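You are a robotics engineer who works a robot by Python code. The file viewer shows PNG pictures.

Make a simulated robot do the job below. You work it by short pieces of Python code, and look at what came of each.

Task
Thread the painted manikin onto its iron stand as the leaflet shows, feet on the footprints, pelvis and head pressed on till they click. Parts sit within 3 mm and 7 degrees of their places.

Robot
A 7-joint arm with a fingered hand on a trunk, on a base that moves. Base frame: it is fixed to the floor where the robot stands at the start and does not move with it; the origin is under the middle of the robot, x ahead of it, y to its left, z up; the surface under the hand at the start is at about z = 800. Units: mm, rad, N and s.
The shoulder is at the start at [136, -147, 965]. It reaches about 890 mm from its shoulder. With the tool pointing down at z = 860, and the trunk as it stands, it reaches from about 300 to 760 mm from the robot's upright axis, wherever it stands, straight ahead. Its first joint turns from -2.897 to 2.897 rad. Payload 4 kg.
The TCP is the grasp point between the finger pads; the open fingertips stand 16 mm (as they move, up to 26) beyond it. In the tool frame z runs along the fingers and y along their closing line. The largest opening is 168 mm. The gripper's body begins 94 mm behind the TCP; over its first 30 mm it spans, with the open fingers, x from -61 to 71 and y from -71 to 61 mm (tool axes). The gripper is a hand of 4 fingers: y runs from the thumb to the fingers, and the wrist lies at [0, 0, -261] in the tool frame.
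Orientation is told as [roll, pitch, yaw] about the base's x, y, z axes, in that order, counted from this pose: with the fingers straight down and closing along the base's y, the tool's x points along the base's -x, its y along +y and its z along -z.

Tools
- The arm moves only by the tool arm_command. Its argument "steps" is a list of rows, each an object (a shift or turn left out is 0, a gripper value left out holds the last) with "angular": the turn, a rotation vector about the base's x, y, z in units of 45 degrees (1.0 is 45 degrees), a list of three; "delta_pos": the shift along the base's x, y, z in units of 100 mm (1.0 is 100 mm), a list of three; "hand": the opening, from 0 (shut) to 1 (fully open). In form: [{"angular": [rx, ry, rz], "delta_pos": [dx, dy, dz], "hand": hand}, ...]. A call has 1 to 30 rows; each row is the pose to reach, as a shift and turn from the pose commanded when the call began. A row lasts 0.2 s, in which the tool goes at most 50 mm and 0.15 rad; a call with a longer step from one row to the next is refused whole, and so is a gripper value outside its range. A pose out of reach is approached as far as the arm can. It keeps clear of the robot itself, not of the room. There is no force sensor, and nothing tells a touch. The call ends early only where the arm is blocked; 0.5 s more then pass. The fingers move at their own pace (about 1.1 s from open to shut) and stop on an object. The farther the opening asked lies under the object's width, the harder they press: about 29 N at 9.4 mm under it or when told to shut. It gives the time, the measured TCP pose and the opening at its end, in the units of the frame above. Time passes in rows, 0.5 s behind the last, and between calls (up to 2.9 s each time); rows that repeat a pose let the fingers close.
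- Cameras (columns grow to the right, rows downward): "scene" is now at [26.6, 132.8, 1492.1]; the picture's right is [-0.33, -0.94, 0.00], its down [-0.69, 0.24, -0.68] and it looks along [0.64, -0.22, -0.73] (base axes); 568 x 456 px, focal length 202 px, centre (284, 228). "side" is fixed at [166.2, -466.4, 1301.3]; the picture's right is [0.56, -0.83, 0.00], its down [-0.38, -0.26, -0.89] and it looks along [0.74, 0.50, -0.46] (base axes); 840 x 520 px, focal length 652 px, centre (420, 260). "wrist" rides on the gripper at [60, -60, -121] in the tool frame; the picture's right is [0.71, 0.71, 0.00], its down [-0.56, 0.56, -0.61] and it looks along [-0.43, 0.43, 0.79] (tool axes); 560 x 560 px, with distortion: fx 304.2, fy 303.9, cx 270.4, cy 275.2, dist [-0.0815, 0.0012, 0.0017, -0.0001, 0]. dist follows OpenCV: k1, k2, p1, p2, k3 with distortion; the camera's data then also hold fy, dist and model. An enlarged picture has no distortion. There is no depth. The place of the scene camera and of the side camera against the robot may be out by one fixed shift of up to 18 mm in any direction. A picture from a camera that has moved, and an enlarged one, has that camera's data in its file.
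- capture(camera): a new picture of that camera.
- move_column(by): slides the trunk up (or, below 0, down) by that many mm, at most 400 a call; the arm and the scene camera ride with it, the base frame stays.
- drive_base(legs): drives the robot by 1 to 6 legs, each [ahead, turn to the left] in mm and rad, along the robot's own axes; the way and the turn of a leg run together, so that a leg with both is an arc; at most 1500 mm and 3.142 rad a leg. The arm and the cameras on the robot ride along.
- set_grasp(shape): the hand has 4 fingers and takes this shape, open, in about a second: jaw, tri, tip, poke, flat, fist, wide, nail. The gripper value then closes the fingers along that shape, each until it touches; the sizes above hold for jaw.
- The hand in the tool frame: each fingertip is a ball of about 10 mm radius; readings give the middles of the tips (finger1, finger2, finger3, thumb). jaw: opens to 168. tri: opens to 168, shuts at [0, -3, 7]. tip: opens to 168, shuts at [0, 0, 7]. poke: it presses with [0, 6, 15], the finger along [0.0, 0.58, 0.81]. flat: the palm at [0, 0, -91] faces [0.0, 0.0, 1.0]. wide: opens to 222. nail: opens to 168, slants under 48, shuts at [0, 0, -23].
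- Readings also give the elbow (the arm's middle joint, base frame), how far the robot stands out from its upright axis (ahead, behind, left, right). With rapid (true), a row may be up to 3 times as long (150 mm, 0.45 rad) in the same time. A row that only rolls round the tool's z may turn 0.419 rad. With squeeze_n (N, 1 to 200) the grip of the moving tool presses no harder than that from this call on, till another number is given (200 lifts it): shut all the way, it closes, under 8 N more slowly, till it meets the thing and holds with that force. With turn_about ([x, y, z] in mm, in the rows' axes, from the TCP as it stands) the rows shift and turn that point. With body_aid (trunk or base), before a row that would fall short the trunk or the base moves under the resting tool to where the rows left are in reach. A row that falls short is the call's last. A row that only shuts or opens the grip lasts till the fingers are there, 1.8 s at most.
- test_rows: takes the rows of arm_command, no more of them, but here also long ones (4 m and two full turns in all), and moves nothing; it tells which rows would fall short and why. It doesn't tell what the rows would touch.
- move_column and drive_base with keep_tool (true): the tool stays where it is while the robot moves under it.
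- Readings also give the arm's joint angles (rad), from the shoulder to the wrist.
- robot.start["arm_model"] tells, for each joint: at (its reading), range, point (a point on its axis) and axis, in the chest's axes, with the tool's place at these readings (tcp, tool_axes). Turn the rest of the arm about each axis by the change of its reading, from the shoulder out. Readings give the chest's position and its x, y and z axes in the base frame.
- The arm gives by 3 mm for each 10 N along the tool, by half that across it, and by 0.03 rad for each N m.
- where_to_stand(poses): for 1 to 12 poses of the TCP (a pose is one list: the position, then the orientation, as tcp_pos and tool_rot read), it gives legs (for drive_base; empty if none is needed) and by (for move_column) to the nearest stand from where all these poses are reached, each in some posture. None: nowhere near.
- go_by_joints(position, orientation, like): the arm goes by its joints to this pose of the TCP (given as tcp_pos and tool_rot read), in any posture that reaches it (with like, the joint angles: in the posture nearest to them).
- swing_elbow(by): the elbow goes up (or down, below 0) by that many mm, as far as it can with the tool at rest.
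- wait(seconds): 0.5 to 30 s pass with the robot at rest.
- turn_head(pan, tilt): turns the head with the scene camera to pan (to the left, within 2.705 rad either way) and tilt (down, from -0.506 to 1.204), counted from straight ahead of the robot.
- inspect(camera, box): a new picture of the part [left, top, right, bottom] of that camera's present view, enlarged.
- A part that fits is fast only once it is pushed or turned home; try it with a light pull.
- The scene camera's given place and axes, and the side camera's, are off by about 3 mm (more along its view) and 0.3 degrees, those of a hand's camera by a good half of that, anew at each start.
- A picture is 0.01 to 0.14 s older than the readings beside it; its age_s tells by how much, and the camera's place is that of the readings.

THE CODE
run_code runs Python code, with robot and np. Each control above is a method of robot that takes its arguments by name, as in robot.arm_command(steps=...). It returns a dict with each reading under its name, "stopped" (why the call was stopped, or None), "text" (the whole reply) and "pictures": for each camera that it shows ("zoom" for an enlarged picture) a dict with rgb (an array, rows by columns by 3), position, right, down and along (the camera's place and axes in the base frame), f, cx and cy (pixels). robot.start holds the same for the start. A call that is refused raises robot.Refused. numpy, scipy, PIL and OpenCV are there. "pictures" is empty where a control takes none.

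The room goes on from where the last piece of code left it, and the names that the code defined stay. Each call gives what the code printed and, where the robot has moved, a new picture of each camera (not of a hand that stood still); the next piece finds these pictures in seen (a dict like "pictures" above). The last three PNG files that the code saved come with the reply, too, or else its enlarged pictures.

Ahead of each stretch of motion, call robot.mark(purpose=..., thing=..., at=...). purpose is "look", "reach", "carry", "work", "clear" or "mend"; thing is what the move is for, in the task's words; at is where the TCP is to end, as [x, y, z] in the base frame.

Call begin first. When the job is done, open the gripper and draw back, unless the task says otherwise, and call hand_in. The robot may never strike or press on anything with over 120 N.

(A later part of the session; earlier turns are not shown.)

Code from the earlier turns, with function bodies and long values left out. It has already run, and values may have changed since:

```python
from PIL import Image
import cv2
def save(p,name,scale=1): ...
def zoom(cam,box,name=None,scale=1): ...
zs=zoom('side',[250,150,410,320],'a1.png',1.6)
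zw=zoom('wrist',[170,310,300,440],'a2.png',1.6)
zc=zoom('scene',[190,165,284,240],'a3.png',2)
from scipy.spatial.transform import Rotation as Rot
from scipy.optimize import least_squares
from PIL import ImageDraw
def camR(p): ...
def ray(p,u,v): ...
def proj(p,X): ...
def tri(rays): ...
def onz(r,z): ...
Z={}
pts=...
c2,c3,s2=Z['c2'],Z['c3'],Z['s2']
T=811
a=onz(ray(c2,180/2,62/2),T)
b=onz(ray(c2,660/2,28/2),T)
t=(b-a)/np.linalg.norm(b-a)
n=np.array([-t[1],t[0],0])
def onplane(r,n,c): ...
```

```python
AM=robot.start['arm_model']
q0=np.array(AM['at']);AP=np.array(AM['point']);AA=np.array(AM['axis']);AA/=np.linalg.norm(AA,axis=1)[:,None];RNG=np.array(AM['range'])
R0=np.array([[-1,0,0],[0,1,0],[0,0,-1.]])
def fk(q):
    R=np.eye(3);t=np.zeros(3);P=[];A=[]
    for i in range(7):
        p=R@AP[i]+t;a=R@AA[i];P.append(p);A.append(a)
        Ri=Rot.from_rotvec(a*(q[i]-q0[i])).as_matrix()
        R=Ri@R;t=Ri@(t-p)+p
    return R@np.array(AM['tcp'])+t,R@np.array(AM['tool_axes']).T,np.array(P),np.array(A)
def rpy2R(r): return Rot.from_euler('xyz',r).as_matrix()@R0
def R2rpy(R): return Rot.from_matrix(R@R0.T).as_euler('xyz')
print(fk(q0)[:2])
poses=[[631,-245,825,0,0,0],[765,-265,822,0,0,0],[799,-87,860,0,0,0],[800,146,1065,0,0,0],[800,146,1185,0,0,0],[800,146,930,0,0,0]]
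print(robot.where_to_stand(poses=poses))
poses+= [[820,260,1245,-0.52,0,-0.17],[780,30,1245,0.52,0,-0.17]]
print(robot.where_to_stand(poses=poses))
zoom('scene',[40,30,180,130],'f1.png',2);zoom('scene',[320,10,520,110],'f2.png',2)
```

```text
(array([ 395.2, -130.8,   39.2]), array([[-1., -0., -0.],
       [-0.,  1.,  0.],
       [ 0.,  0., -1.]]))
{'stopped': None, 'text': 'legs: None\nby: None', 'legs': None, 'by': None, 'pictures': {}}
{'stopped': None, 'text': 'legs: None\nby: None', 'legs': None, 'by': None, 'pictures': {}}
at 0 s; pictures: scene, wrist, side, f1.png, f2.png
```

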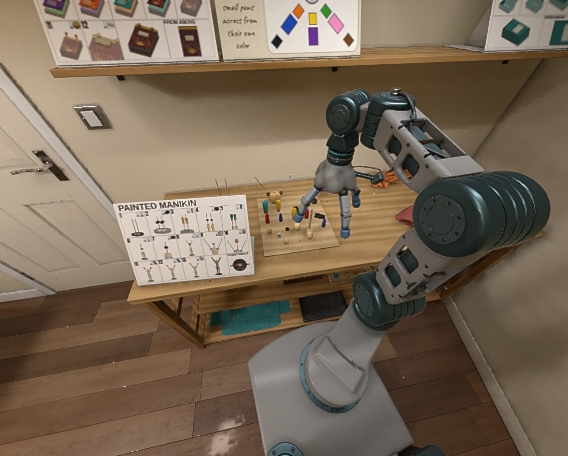

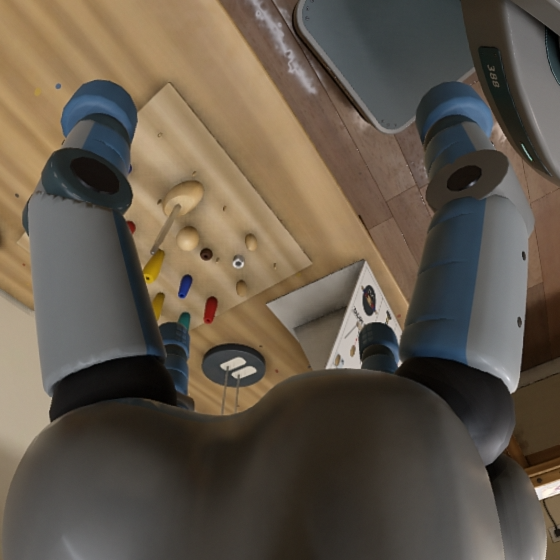

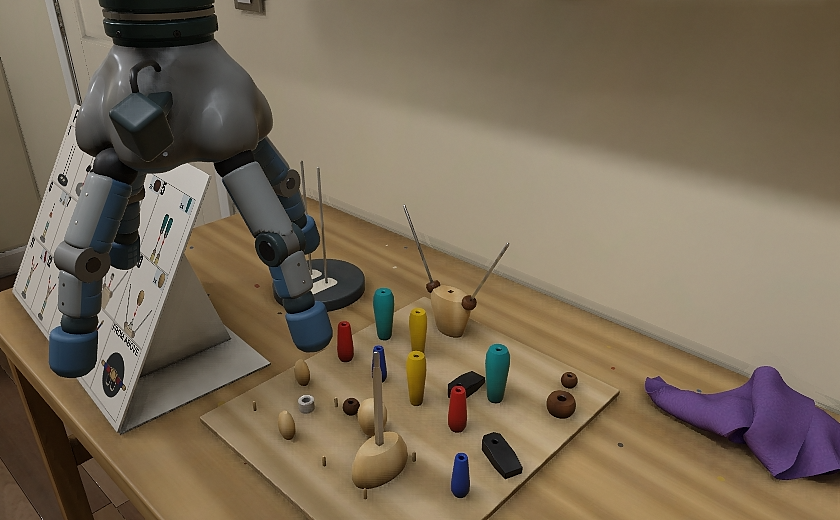

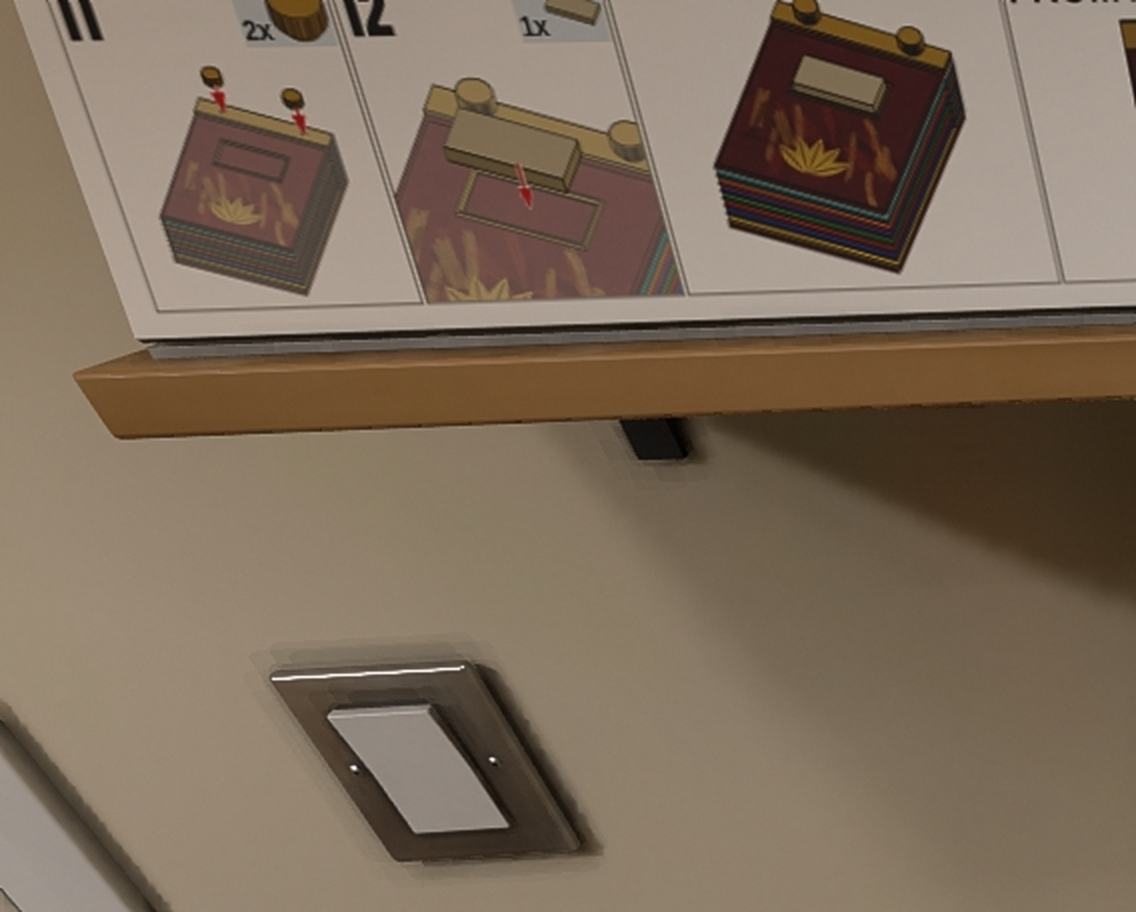

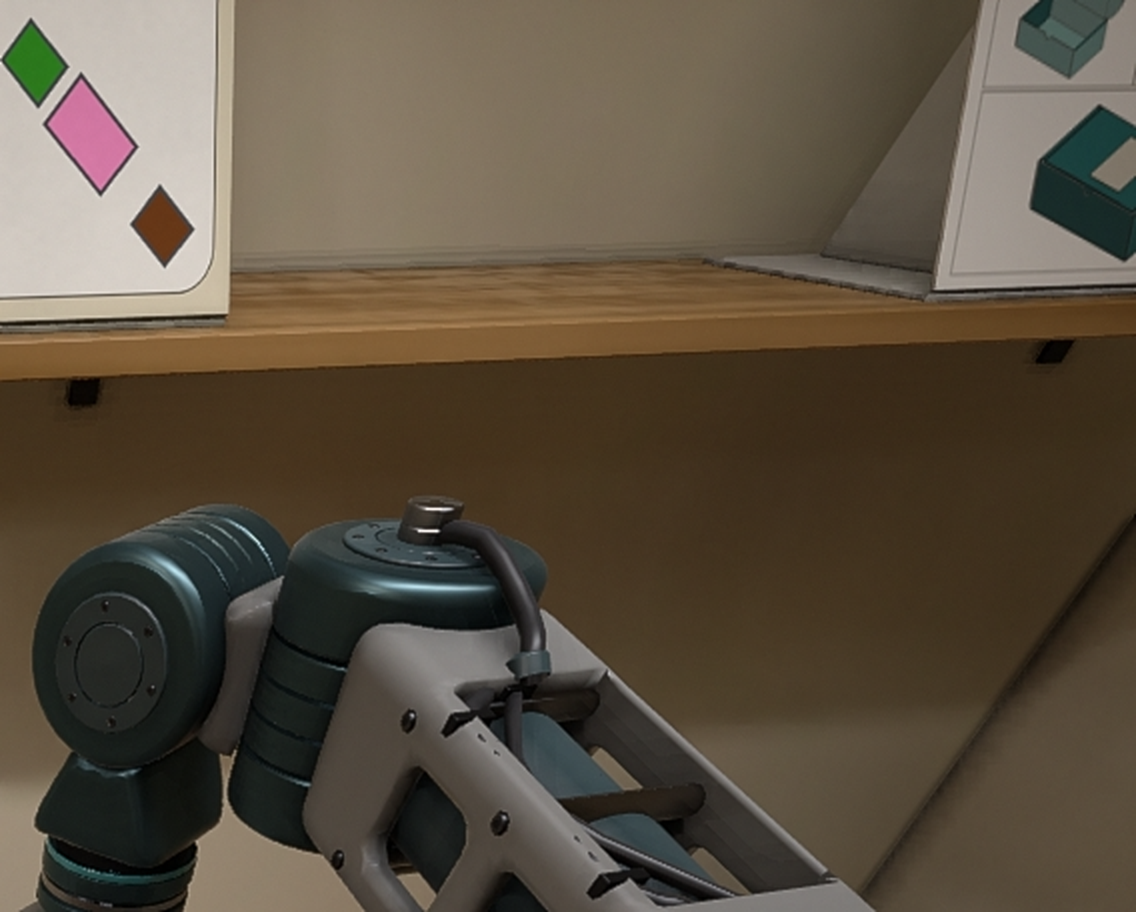

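```python
BASE={c:robot.start['pictures'][c] for c in ['scene','side','wrist']}
def refresh():
    for c in ['scene','side','wrist']:
        BASE[c]=robot.capture(camera=c)['pictures'][c]
def zoomat(cam,X,mag=6):
    p=BASE[cam];H,W=p['rgb'].shape[:2];u,v=proj(p,X)
    w,h=W/mag,H/mag
    l=np.clip(u-w/2,0,W-w);t=np.clip(v-h/2,0,H-h)
    return zoom(cam,[round(l),round(t),round(l+w),round(t+h)])
def crop(z,uv,half,size):
    # returns sub-picture (as camera dict) centred at uv, scaled
    s=size/(2*half)
    M=np.array([[s,0,size/2-s*uv[0]],[0,s,size/2-s*uv[1]]])
    im=cv2.warpAffine(np.asarray(z['rgb']).astype(np.uint8),M,(size,size),flags=cv2.INTER_CUBIC)
    q=dict(z);q['rgb']=im;q['f']=z['f']*s;q['cx']=s*z['cx']+M[0,2];q['cy']=s*z['cy']+M[1,2]
    return q
def patch(cam,X,mm=15,size=240,X2=None):
    z=zoomat(cam,X);uv=proj(z,X);d=(np.array(X)-z['position'])@z['along']
    return crop(z,uv,mm*z['f']/d,size)
def montage(ps,name,cols=5,labels=None,gain=1.0):
    size=ps[0]['rgb'].shape[0];rows=(len(ps)+cols-1)//cols
    M=Image.new('RGB',(cols*size,rows*size));D=ImageDraw.Draw(M)
    for i,p in enumerate(ps):
        x,y=(i%cols)*size,(i//cols)*size
        a=p['rgb']
        if gain!=1: a=(255*(a/255.)**(1/gain)).astype(np.uint8)
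        M.paste(Image.fromarray(a),(x,y)); D.rectangle([x,y,x+size-1,y+size-1],outline=(255,255,255))
        if labels: D.text((x+4,y+3),str(labels[i]),fill=(255,255,0))
    M.save(name)
F0={'tealL':[738.6,-23.1,886.7],'yelA':[728.5,-84,883],'yelB':[651.5,-134,883.2],'redL':[672.1,-12.4,868.4],'redR':[640.4,-194.8,870.4],
'blueL':[662,-73.2,863.1],'blueR':[564.2,-244.1,864.8],'waist':[728.7,-276.2,837.9],'footR':[631,-245.5,833.5],'neck':[573.2,-38,830.7],
'kneeA':[597.6,-82,830],'chest':[799.1,-87.1,879.4],'corner':[497.5,52.7,814.5],'rodL':[803,165.2,1007.8],'rodR':[795.9,127.7,1008.1],
'leafTR':[576.7,76.8,1071.1],'leafBR':[433.1,110.4,813.3]}
F0['spine']=tri([ray(Z['s1'],569/1.6,319/1.6),ray(Z['c1'],689/2,403/2)])[0]
F0['armL']=tri([ray(zs,1035/1.6,269/1.6),ray(Z['c1'],113/2,74/2)])[0]
F0['armR']=tri([ray(s2,1080/1.8,519/1.8),ray(Z['c1'],487/2,37/2)])[0]
print(F0['spine'],F0['armL'],F0['armR'])
names=list(F0)
PS={c:[patch(c,F0[k],15,240) for k in names] for c in ['scene','side']}
montage(PS['scene'],'m1.png',labels=names);montage(PS['side'],'m2.png',labels=names)
```

```text
[ 545.12 -163.28  961.54] [814.58  -3.22 975.73] [ 785.5  -170.56  976.48]
at 0 s; pictures: m1.png, m2.png
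```

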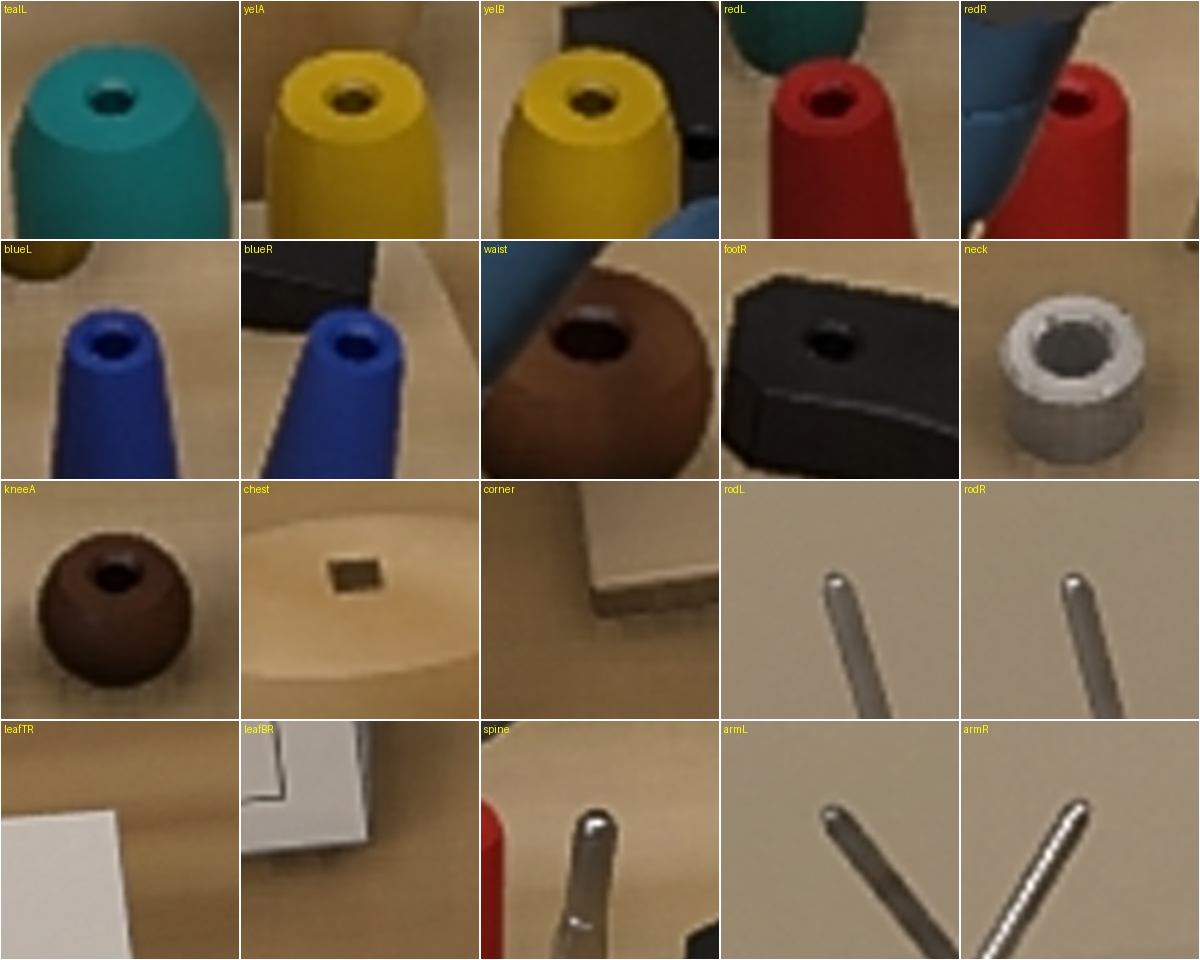

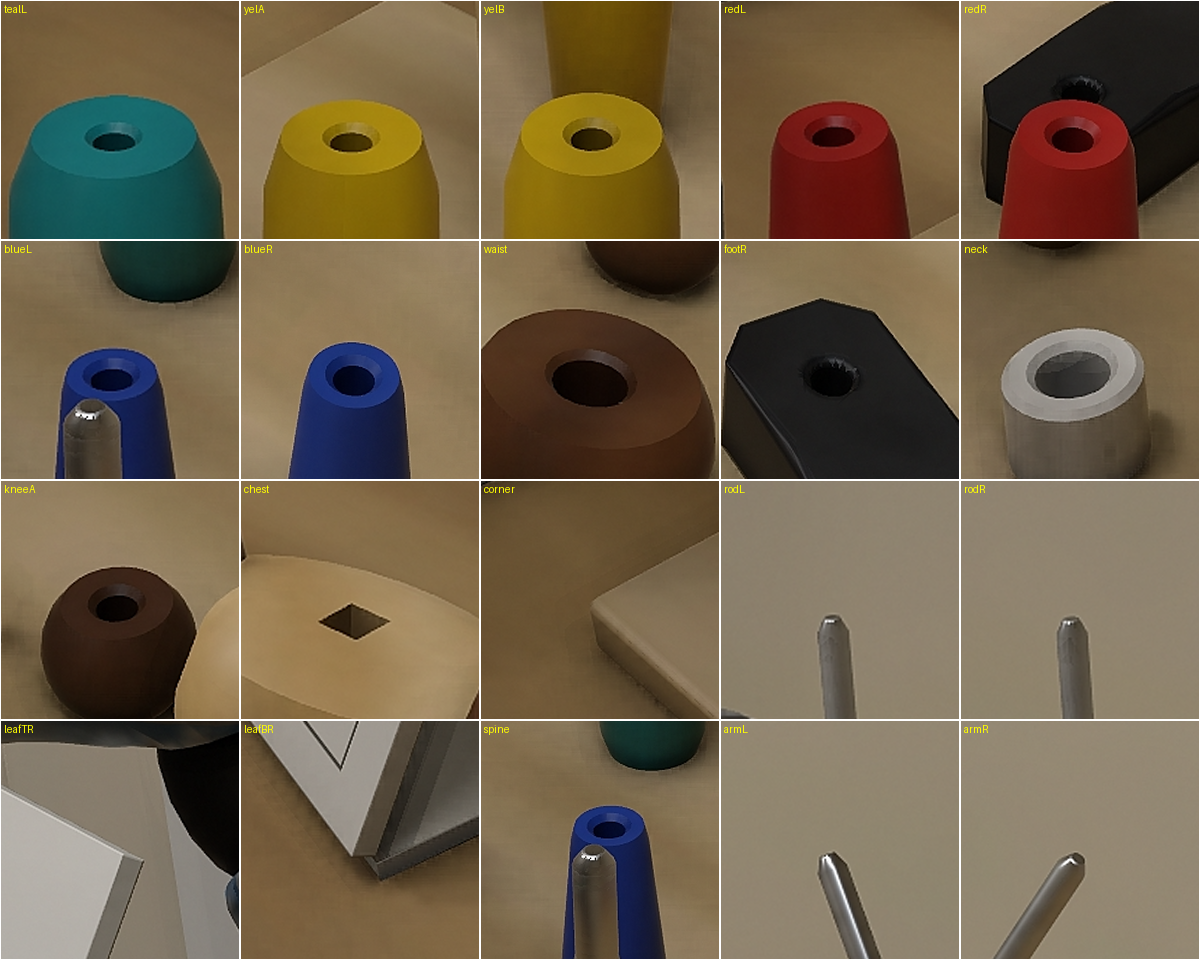

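```python
OBS=[]  # (cam, picture-dict-without-rgb, name, uv, sigma_px)
def lite(p): return {k:v for k,v in p.items() if k!='rgb'}
def addobs(cam,ps,nms,clicks,sig=2.0,size=240):
    for k,uv in clicks.items():
        i=nms.index(k);OBS.append(dict(cam=cam,p=lite(ps[i]),name=k,uv=np.array(uv,float)%size,sig=sig))
addobs('scene',PS['scene'],names,dict(tealL=(111,96),yelA=(352,98),yelB=(591,98),redL=(831,97),redR=(1071,99),blueL=(113,342),blueR=(355,343),waist=(590,332),footR=(832,337),neck=(1073,343),kneeA=(116,571),chest=(356,575),corner=(592,588),rodL=(834,578),rodR=(1072,578),leafTR=(114,811),leafBR=(367,840),spine=(597,817),armL=(829,811),armR=(1081,805)),2.5)
addobs('side',PS['side'],names,dict(tealL=(113,136),yelA=(351,137),yelB=(591,133),redL=(833,132),redR=(1072,133),blueL=(112,375),blueR=(354,375),waist=(591,377),footR=(831,372),neck=(1073,367),kneeA=(117,602),chest=(354,621),corner=(591,604),rodL=(832,619),rodR=(1071,620),leafTR=(123,854),leafBR=(354,856),spine=(593,851),armL=(827,856),armR=(1077,858)),1.5)
w1=Z['w1']
wp={'yelB':(254,740),'redL':(626,996),'blueL':(466,844),'neck':(808,652),'kneeA':(610,608),'spine':(283,587)}
for k,uv in wp.items():
    o,d=ray(w1,uv[0]/2,uv[1]/2); X=np.array(F0[k]); print(k,(o+d*((X-o)@d))-X)
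F0['baseR']=np.array([795.9,127.7,826]);F0['baseL']=np.array([803,165,826])
F0['spotRed']=onz(ray(zs,315/1.6,665/1.6),811);F0['spotDark']=onz(ray(zs,427/1.6,799/1.6),811)
F0['spotW']=onz(ray(zs,989/1.6,574/1.6),811);F0['spotW2']=onz(ray(zs,950/1.6,467/1.6),811);F0['spotB']=onz(ray(zs,1042/1.6,478/1.6),811)
F0['spotF']=onz(ray(Z['s1'],168/1.6,659/1.6),811)
F0['leafFoot']=onz(ray(s2,574/1.8,773/1.8),813)
n2=['yelB','redL','blueL','neck','kneeA','spine','corner','leafBR','baseR','baseL','spotRed','spotDark','spotW','spotF','leafFoot']
PW=[patch('wrist',F0[k],22,240) for k in n2];montage(PW,'m1.png',labels=n2)
n3=['baseR','baseL','spotRed','spotDark','spotW','spotF','leafFoot','spotW2','spotB']
PS2=[patch('side',F0[k],15,240) for k in n3];n4=['spotF','spotW2','spotB']
PC2=[patch('scene',F0[k],15,240) for k in n4]
montage(PS2+PC2,'m2.png',labels=n3+n4)
```

```text
yelB [-9.21  6.35 -7.35]
redL [-9.8   5.17 -6.56]
blueL [-9.76  5.62 -6.87]
neck [-10.36   4.62  -4.29]
kneeA [-9.14  4.87 -4.63]
spine [-8.68  6.64 -6.07]
at 0 s; pictures: m1.png, m2.png
```

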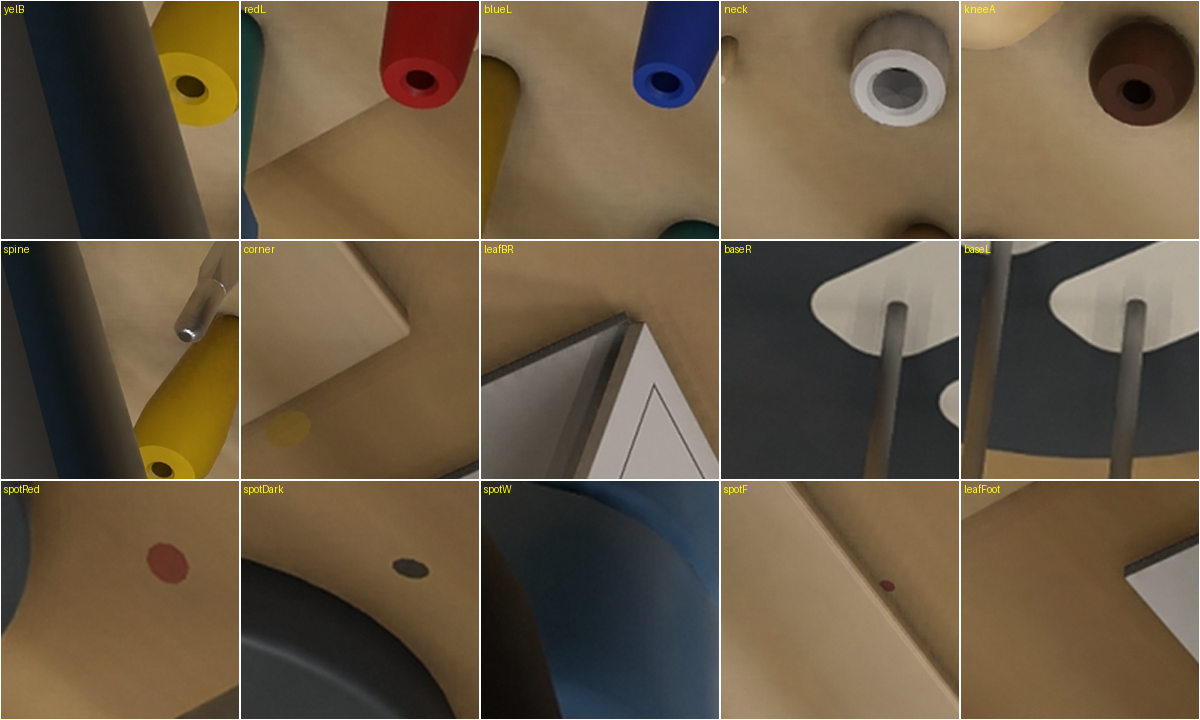

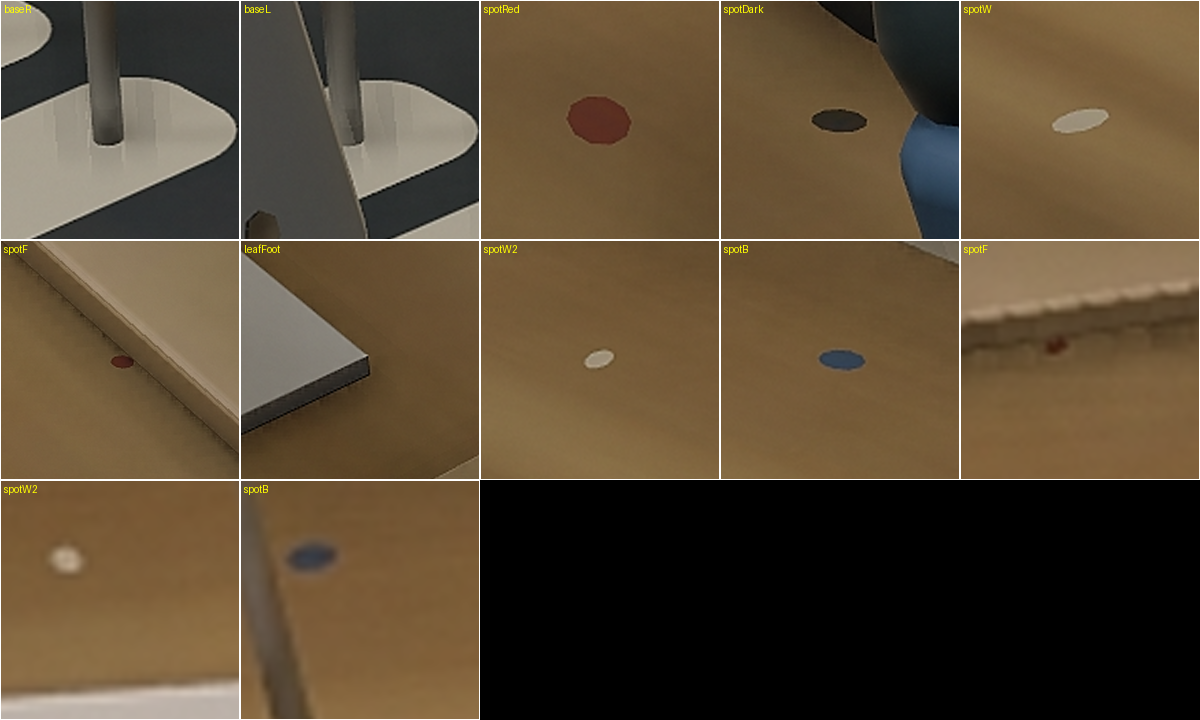

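```python
addobs('wrist',PW,n2,dict(yelB=(192,89),redL=(420,83),blueL=(665,84),neck=(899,91),kneeA=(1137,94),spine=(187,335),corner=(408,329),leafBR=(644,323),baseR=(897,305),baseL=(1136,304),spotRed=(167,563),spotDark=(410,568),spotF=(887,586),leafFoot=(1125,577)),1.5)
addobs('side',PS2,n3,dict(baseR=(108,138),baseL=(348,139),spotRed=(599,120),spotDark=(839,120),spotF=(122,361),leafFoot=(368,356),spotW2=(599,359),spotB=(841,360)),1.5)
addobs('scene',PC2,n4,dict(spotF=(1056,346),spotW2=(66,559),spotB=(311,557)),2.5)
for o in OBS: o['view']=o['cam']+'0'
CAL={'common':np.zeros(3),'scene':np.zeros(6),'side':np.zeros(6),'wrist':np.zeros(6)}
VOFF={}
def corr(p,cam,cal=None,voff=None):
    cal=cal or CAL
    R=camR(p);c=cal[cam].copy()
    if voff is not None: c=c+voff
    q=dict(p);q['position']=np.array(p['position'])+R.T@c[:3]+(cal['common'] if cam!='wrist' else 0)
    R2=Rot.from_rotvec(c[3:]*1e-3).as_matrix()@R
    q['right'],q['down'],q['along']=R2;return q
PT={k:np.array(v,float) for k,v in F0.items()}
SAMEZ=[['spotRed','spotDark','spotF','spotW2','spotB'],['yelA','yelB'],['redL','redR'],['blueL','blueR'],['rodL','rodR'],['baseL','baseR'],['armL','armR']]
SAMEXY=[('rodL','baseL'),('rodR','baseR')]
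VSIG={'wrist':[.4,.4,.4,1,1,1],'scene':[.5,.5,.5,.7,.7,.7],'side':[1e-3]*6}
def BA(verbose=True):
    global CAL
    nm=sorted({o['name'] for o in OBS});views=sorted({o['view'] for o in OBS if o['cam']!='side'})
    vcam={o['view']:o['cam'] for o in OBS}
    x0=np.r_[CAL['common'],CAL['scene'],CAL['side'],CAL['wrist'],np.concatenate([VOFF.get(v,np.zeros(6)) for v in views]),np.concatenate([PT[k] for k in nm])]
    OR=[camR(o['p']) for o in OBS]
    def unpack(x):
        cal={'common':x[:3],'scene':x[3:9],'side':x[9:15],'wrist':x[15:21]}
        vo={v:x[21+6*i:27+6*i] for i,v in enumerate(views)};b=21+6*len(views)
        return cal,vo,{k:x[b+3*i:b+3*i+3] for i,k in enumerate(nm)}
    def res(x):
        cal,vo,P=unpack(x);r=[]
        C={v:cal[vcam[v]]+vo.get(v,0) for v in vcam};RR={v:Rot.from_rotvec(C[v][3:]*1e-3).as_matrix() for v in vcam}
        for o,R in zip(OBS,OR):
            p=o['p'];c=RR[o['view']]@(R@(P[o['name']]-p['position']-(cal['common'] if o['cam']!='wrist' else 0))-C[o['view']][:3])
            r+= [(p['f']*c[0]/c[2]+p['cx']-o['uv'][0])/o['sig'],(p['f']*c[1]/c[2]+p['cy']-o['uv'][1])/o['sig']]
        r+=list(cal['common']/10)
        for c,s in (('scene',1),('side',1),('wrist',.55)): r+=list(cal[c]/(np.array([2,2,3.5,4,4,4])*s))
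        for v in views: r+=list(vo[v]/np.array(VSIG[vcam[v]]))
        for g in SAMEZ:
            g=[k for k in g if k in P]
            for k in g[1:]: r.append((P[k][2]-P[g[0]][2])/0.15)
        for a,b in SAMEXY:
            if a in P and b in P: r+=list((P[a][:2]-P[b][:2])/0.15)
        for k in nm: r+=list((P[k]-PT[k])/300)
        return np.array(r)
    s=least_squares(res,x0,loss='soft_l1',f_scale=2.0,x_scale=1.0)
    cal,vo,P=unpack(s.x);CAL={k:v.copy() for k,v in cal.items()};VOFF.update({k:v.copy() for k,v in vo.items()});PT.update({k:v.copy() for k,v in P.items()})
    cov=np.linalg.inv(s.jac.T@s.jac);sd=np.sqrt(np.diag(cov));_,_,SD=unpack(sd)
    r=res(s.x)[:2*len(OBS)].reshape(-1,2)
    print('rms',np.sqrt((r**2).mean()),CAL)
    for o,e in zip(OBS,r):
        if np.abs(e).max()>2.2: print(' big',o['view'],o['name'],e)
    if verbose:
        for k in nm: print(k,P[k],SD[k])
    return SD
SD=BA()
```

```text
rms 0.34388879205875766 {'common': array([-6.7 ,  6.01, -7.32]), 'scene': array([-0.49,  1.62,  3.81,  2.07,  2.08, -1.98]), 'side': array([ 0.25, -1.33, -3.15,  0.27, -1.53,  0.7 ]), 'wrist': array([-0.11,  0.06, -0.21,  2.53,  0.1 ,  0.61])}
armL [810.89   5.17 966.13] [3.39 2.07 2.27]
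armR [ 783.22 -164.1   966.13] [3.19 1.66 2.28]
baseL [797.86 172.9  815.67] [3.36 2.75 2.89]
baseR [790.93 135.59 815.65] [3.29 2.57 2.89]
blueL [658.67 -64.81 851.42] [2.61 1.75 2.76]
blueR [ 561.44 -236.82  851.42] [2.11 1.53 2.76]
chest [796.89 -79.6  867.55] [3.38 1.83 2.7 ]
corner [492.07  61.65 804.47] [1.89 2.13 2.94]
footR [ 629.12 -238.03  820.17] [2.51 1.57 2.97]
kneeA [594.21 -74.07 819.74] [2.28 1.69 2.9 ]
leafBR [426.11 118.08 803.01] [1.72 2.36 2.94]
leafFoot [613.66  75.18 799.89] [2.55 2.45 3.16]
leafTR [ 571.97   84.33 1062.55] [2.09 2.17 1.97]
neck [568.96 -29.26 819.81] [2.16 1.81 2.89]
redL [668.63  -3.82 857.71] [2.66 1.95 2.72]
redR [ 638.28 -186.87  857.73] [2.47 1.55 2.72]
rodL [797.87 172.88 998.71] [3.35 2.75 2.16]
rodR [790.96 135.6  998.73] [3.29 2.57 2.16]
spine [ 540.92 -155.48  951.25] [1.96 1.49 2.32]
spotB [986.38 127.48 797.74] [4.71 2.82 3.03]
spotDark [708.83 153.86 797.74] [3.   2.73 3.03]
spotF [475.91 -28.24 797.75] [1.8  1.79 3.01]
spotRed [746.68 240.74 797.74] [3.27 3.22 3.02]
spotW2 [975.29 160.18 797.74] [4.66 2.97 3.03]
tealL [735.73 -14.74 875.57] [3.01 1.96 2.64]
waist [ 728.55 -269.31  823.81] [3.1  1.68 2.98]
yelA [725.64 -75.82 871.46] [2.95 1.77 2.66]
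yelB [ 648.63 -125.62  871.47] [2.51 1.6  2.66]
at 0 s; pictures: none, as the robot has not moved
```

```python
def cray(cam,p,u,v): return ray(corr(p,cam),u,v)
T=797.8
f1=zoom('scene',[40,30,180,130]);f2=zoom('scene',[320,10,520,110])
a=onz(cray('side',zs,545/1.6,224/1.6),T);b=onz(cray('side',zs,1340/1.6,547/1.6),T);print('table back',a,b)
c=onz(cray('scene',c2,180/2,62/2),T);d=onz(cray('scene',c2,660/2,28/2),T);print(c,d)
yaw=np.radians(-10.5);n=np.array([np.cos(yaw),np.sin(yaw),0]);t=np.array([-n[1],n[0],0])
print([n@x for x in (a,b,c,d)])
print('front',[ (n@x,t@x) for x in (onz(cray('scene',c2,57/2,407/2),T),onz(cray('scene',c2,870/2,282/2),T),onz(cray('scene',c3,1100/2,498/2),T))])
print('legs',[ (n@x,t@x) for x in (onz(cray('scene',c2,305/2,562/2),0),onz(cray('scene',c2,1075/2,415/2),0))])
print('stand n,t',n@PT['rodL'],t@PT['rodL'],t@PT['rodR'])
sw=zoom('side',[215,0,285,40],'m1.png',1);sw2=zoom('scene',[66,96,120,136],'m2.png',1.5)
```

```text
table back [1067.2   441.38  797.8 ] [999.66  13.06 797.8 ]
[1070.64  460.66  797.8 ] [ 891.42 -340.95  797.8 ]
[np.float64(968.8969905789472), np.float64(980.5439794097131), np.float64(968.768984829051), np.float64(938.6259988201585)]
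front [(np.float64(366.0749698499172), np.float64(633.9024549752745)), (np.float64(381.45862484170686), np.float64(-294.75723163454717)), (np.float64(415.03359156574254), np.float64(-1098.0926554061268))]
legs [(np.float64(387.0203639306831), np.float64(606.5485615935243)), (np.float64(423.70982450117833), np.float64(-1099.2031043465392))]
stand n,t 753.0010109741021 315.3853245480311 277.46499925452645
at 0 s; pictures: m1.png, m2.png
```

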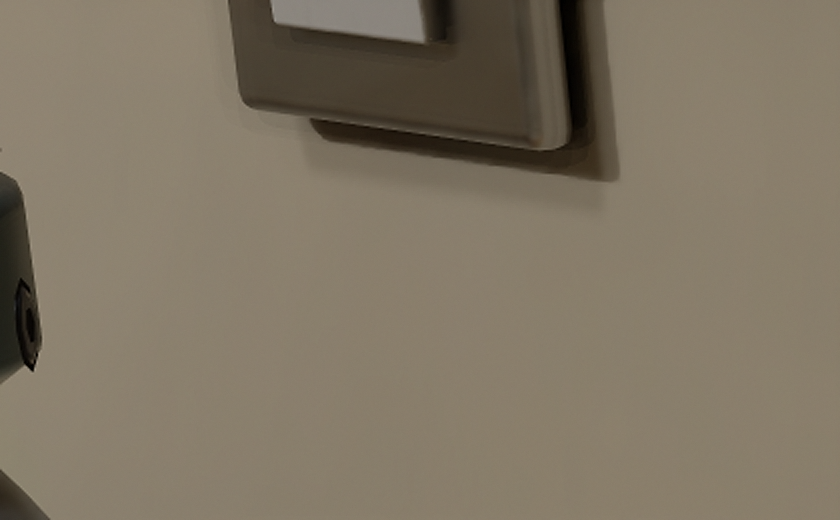

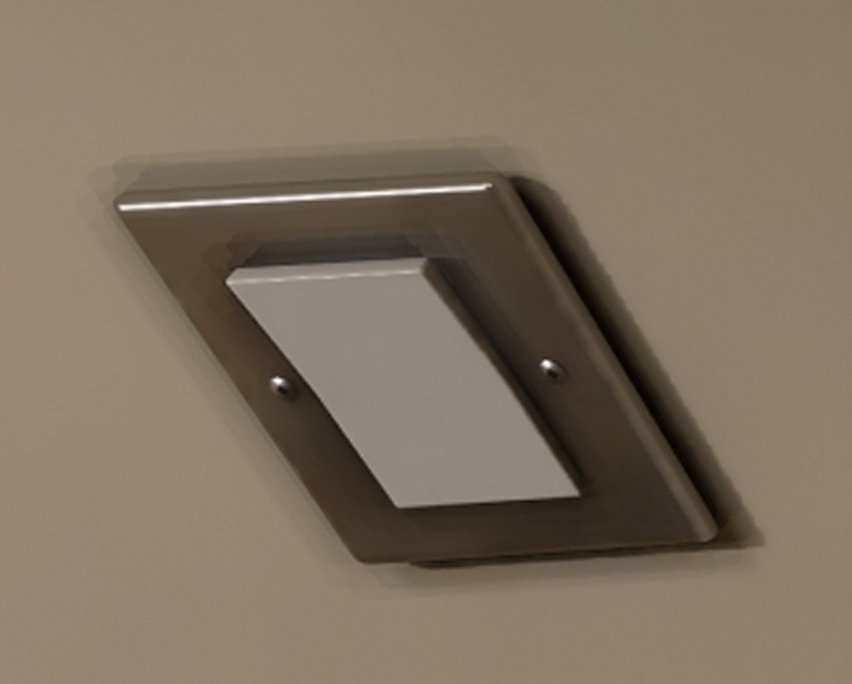

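```python
X1=tri([cray('side',sw,274,22),cray('scene',sw2,398/1.5,507/1.5)]);X2=tri([cray('side',sw,425,43),cray('scene',sw2,579/1.5,495/1.5)])
print(X1,X2)
yaw=np.radians(-9.1);n=np.array([np.cos(yaw),np.sin(yaw),0]);t=np.array([-n[1],n[0],0])
print('switch n',n@X1[0],'table back',n@a,n@b,'stand',n@PT['rodL'],n@PT['rodR'])
for W in (985,1000,1015):
    Bk=onplane(cray('scene',f2,450/2,267/2),n,W)
    Fr=onz(cray('scene',f2,450/2,325/2),Bk[2]);Fb=onplane(cray('scene',f2,450/2,363/2),n,n@Fr)
    Fl=onz(cray('scene',f1,75/2,375/2),Bk[2]);Fl2=onplane(cray('scene',f1,118/2,438/2),n,n@Fl)
    print(W,Bk,n@Fr,Fb[2],'left',n@Fl,t@Fl,Fl2[2])
# wrist size
cp=np.array(robot.start['chest position']);_,_,P,A=fk(q0)
im=Image.fromarray(f2['rgb']).resize((1136,912));D=ImageDraw.Draw(im);pc=corr(f2,'scene')
def circ(c,a,r,col):
    u=np.cross(a,[.3,.2,1]);u/=np.linalg.norm(u);v=np.cross(a,u)
    D.line([tuple(2*x) for x in proj(pc,[c+r*(np.cos(s)*u+np.sin(s)*v) for s in np.linspace(0,6.29,40)])],fill=col)
for s in (-45,45): circ(P[5]+cp+A[5]*s,A[5],36,(255,0,0))
for s in (-45,45): circ(P[4]+cp+A[4]*s,A[4],38,(0,255,0))
im.save('m1.png')
```

```text
(array([1085.41,  593.43, 1162.07]), [0.2363601144745882, 0.2363601144747981]) (array([1079.16,  551.64, 1161.88]), [0.15925477843842162, 0.15925477843847632])
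switch n 977.8976372758672 table back 983.9627864767344 985.015826428798 stand 760.4817829136366 759.5559308173079
985 [ 892.9  -653.37 1376.63] 754.1322443939059 1359.7933635052102 left 745.4387529220481 620.3118405942681 1360.3363202430712
1000 [ 906.16 -665.43 1375.04] 765.6194610659776 1357.9509683126819 left 756.7936932100764 627.6132703059751 1358.5021864440473
1015 [ 919.42 -677.48 1373.45] 777.1066777380477 1356.1085731201538 left 768.1486334981028 634.9147000176808 1356.6680526450236
at 0 s; pictures: m1.png
```

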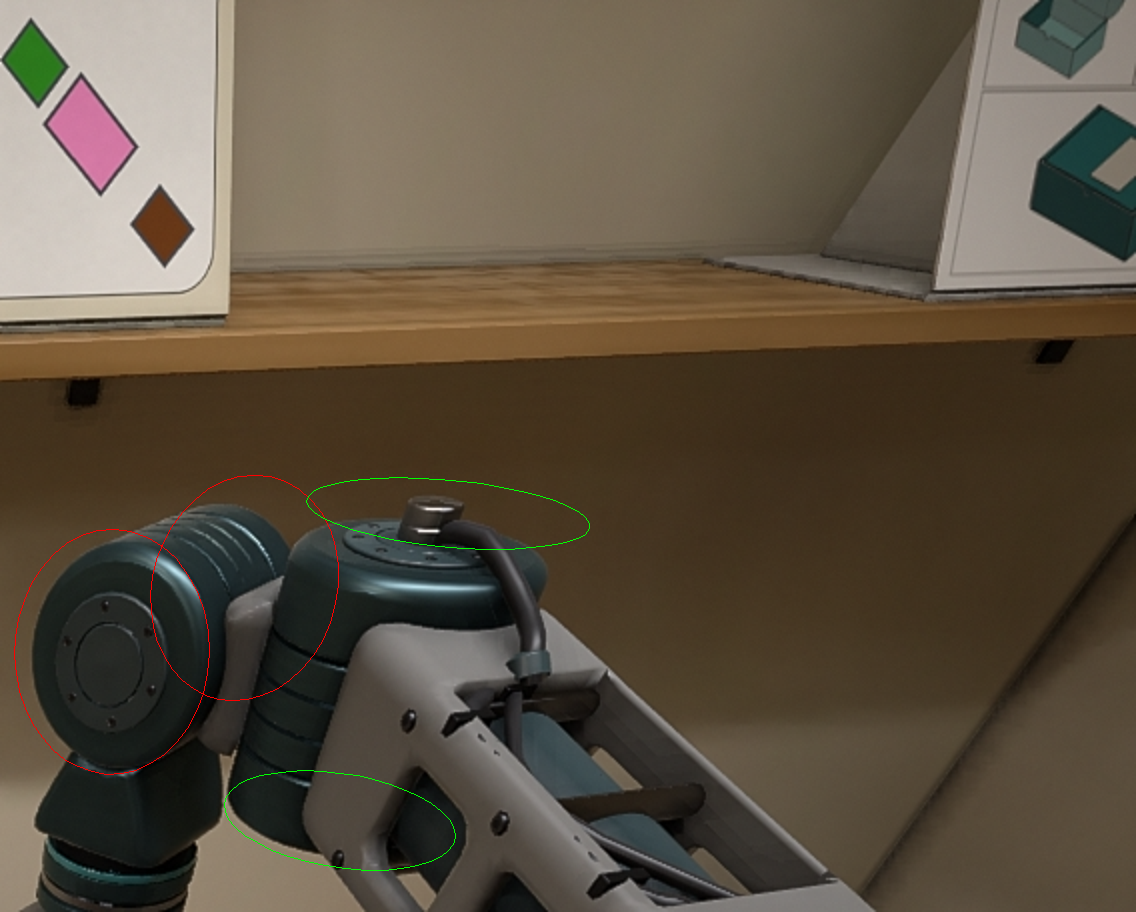

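```python
def ring(c,a,r,m=16):
    a=a/np.linalg.norm(a);u=np.cross(a,[.3,.2,1.01]);u/=np.linalg.norm(u);v=np.cross(a,u)
    s=np.linspace(0,2*np.pi,m,endpoint=False);return c+r*(np.cos(s)[:,None]*u+np.sin(s)[:,None]*v)
def cyl(c,a,r,h0,h1,k=4,m=16): return np.vstack([ring(c+a*h,a,r,m) for h in np.linspace(h0,h1,k)])
def seg(p,q,r,k=8,m=14):
    L=np.linalg.norm(q-p);return cyl(p,(q-p)/L,r,0,L,k,m)
ez=np.array([0,0,1.])
HANDP=np.vstack([ring(np.array([0,0,z]),ez,r,24) for z,r in [(-92,50),(-102,60),(-115,60),(-130,54),(-145,42),(-160,34),(-175,35),(-190,35)]]+
   [np.array([64,-64,-131])+np.array([[x,y,z] for x in(-20,20) for y in(-20,20) for z in(-24,20)])])
def armpts(q):
    # chest frame
    X,R,P,A=fk(q);z=R[:,2]
    d={'hand':HANDP@R.T+X}
    d['brk']=np.vstack([cyl(P[5],-z,34,-70,-30,3)])
    d['j6']=cyl(P[5],A[5],34,-43,43,5)
    d['j5']=cyl(P[4],A[4],37,-42,40,4)
    f0=P[3]+(P[4]-P[3])*0.15
    d['fore']=seg(f0,P[4],44)
    d['elb']=cyl(P[3],A[3],54,-58,58,5)
    d['up']=seg(P[2],P[3],50)
    d['j3']=cyl(P[2],A[2],54,-60,60,4)
    d['l1']=np.vstack([seg(P[0],P[1],62),cyl(P[1],ez,62,-50,30)])
    return d
d=armpts(q0)
for cam,box,nm in (('scene',[300,70,560,360],'m1.png'),('side',[20,0,360,390],'m2.png')):
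    z=zoom(cam,box);im=Image.fromarray(z['rgb']);im=im.resize((im.width*2,im.height*2));D=ImageDraw.Draw(im);pc=corr(z,cam)
    for i,(k,v) in enumerate(d.items()):
        for u in proj(pc,v+cp): D.ellipse([2*u[0]-1.5,2*u[1]-1.5,2*u[0]+1.5,2*u[1]+1.5],fill=[(255,0,0),(0,255,0),(255,255,0)][i%3])
    R=rpy2R(robot.start['tool_rot'])
    for ft in robot.start['fingertips']:
        X=R@np.array(ft)+robot.start['tcp_pos'];u=proj(pc,X);r=10*pc['f']/((X-pc['position'])@pc['along'])*2
        D.ellipse([2*u[0]-r,2*u[1]-r,2*u[0]+r,2*u[1]+r],outline=(255,255,255))
    im.save(nm)
```

```text
at 0 s; pictures: m1.png, m2.png
```

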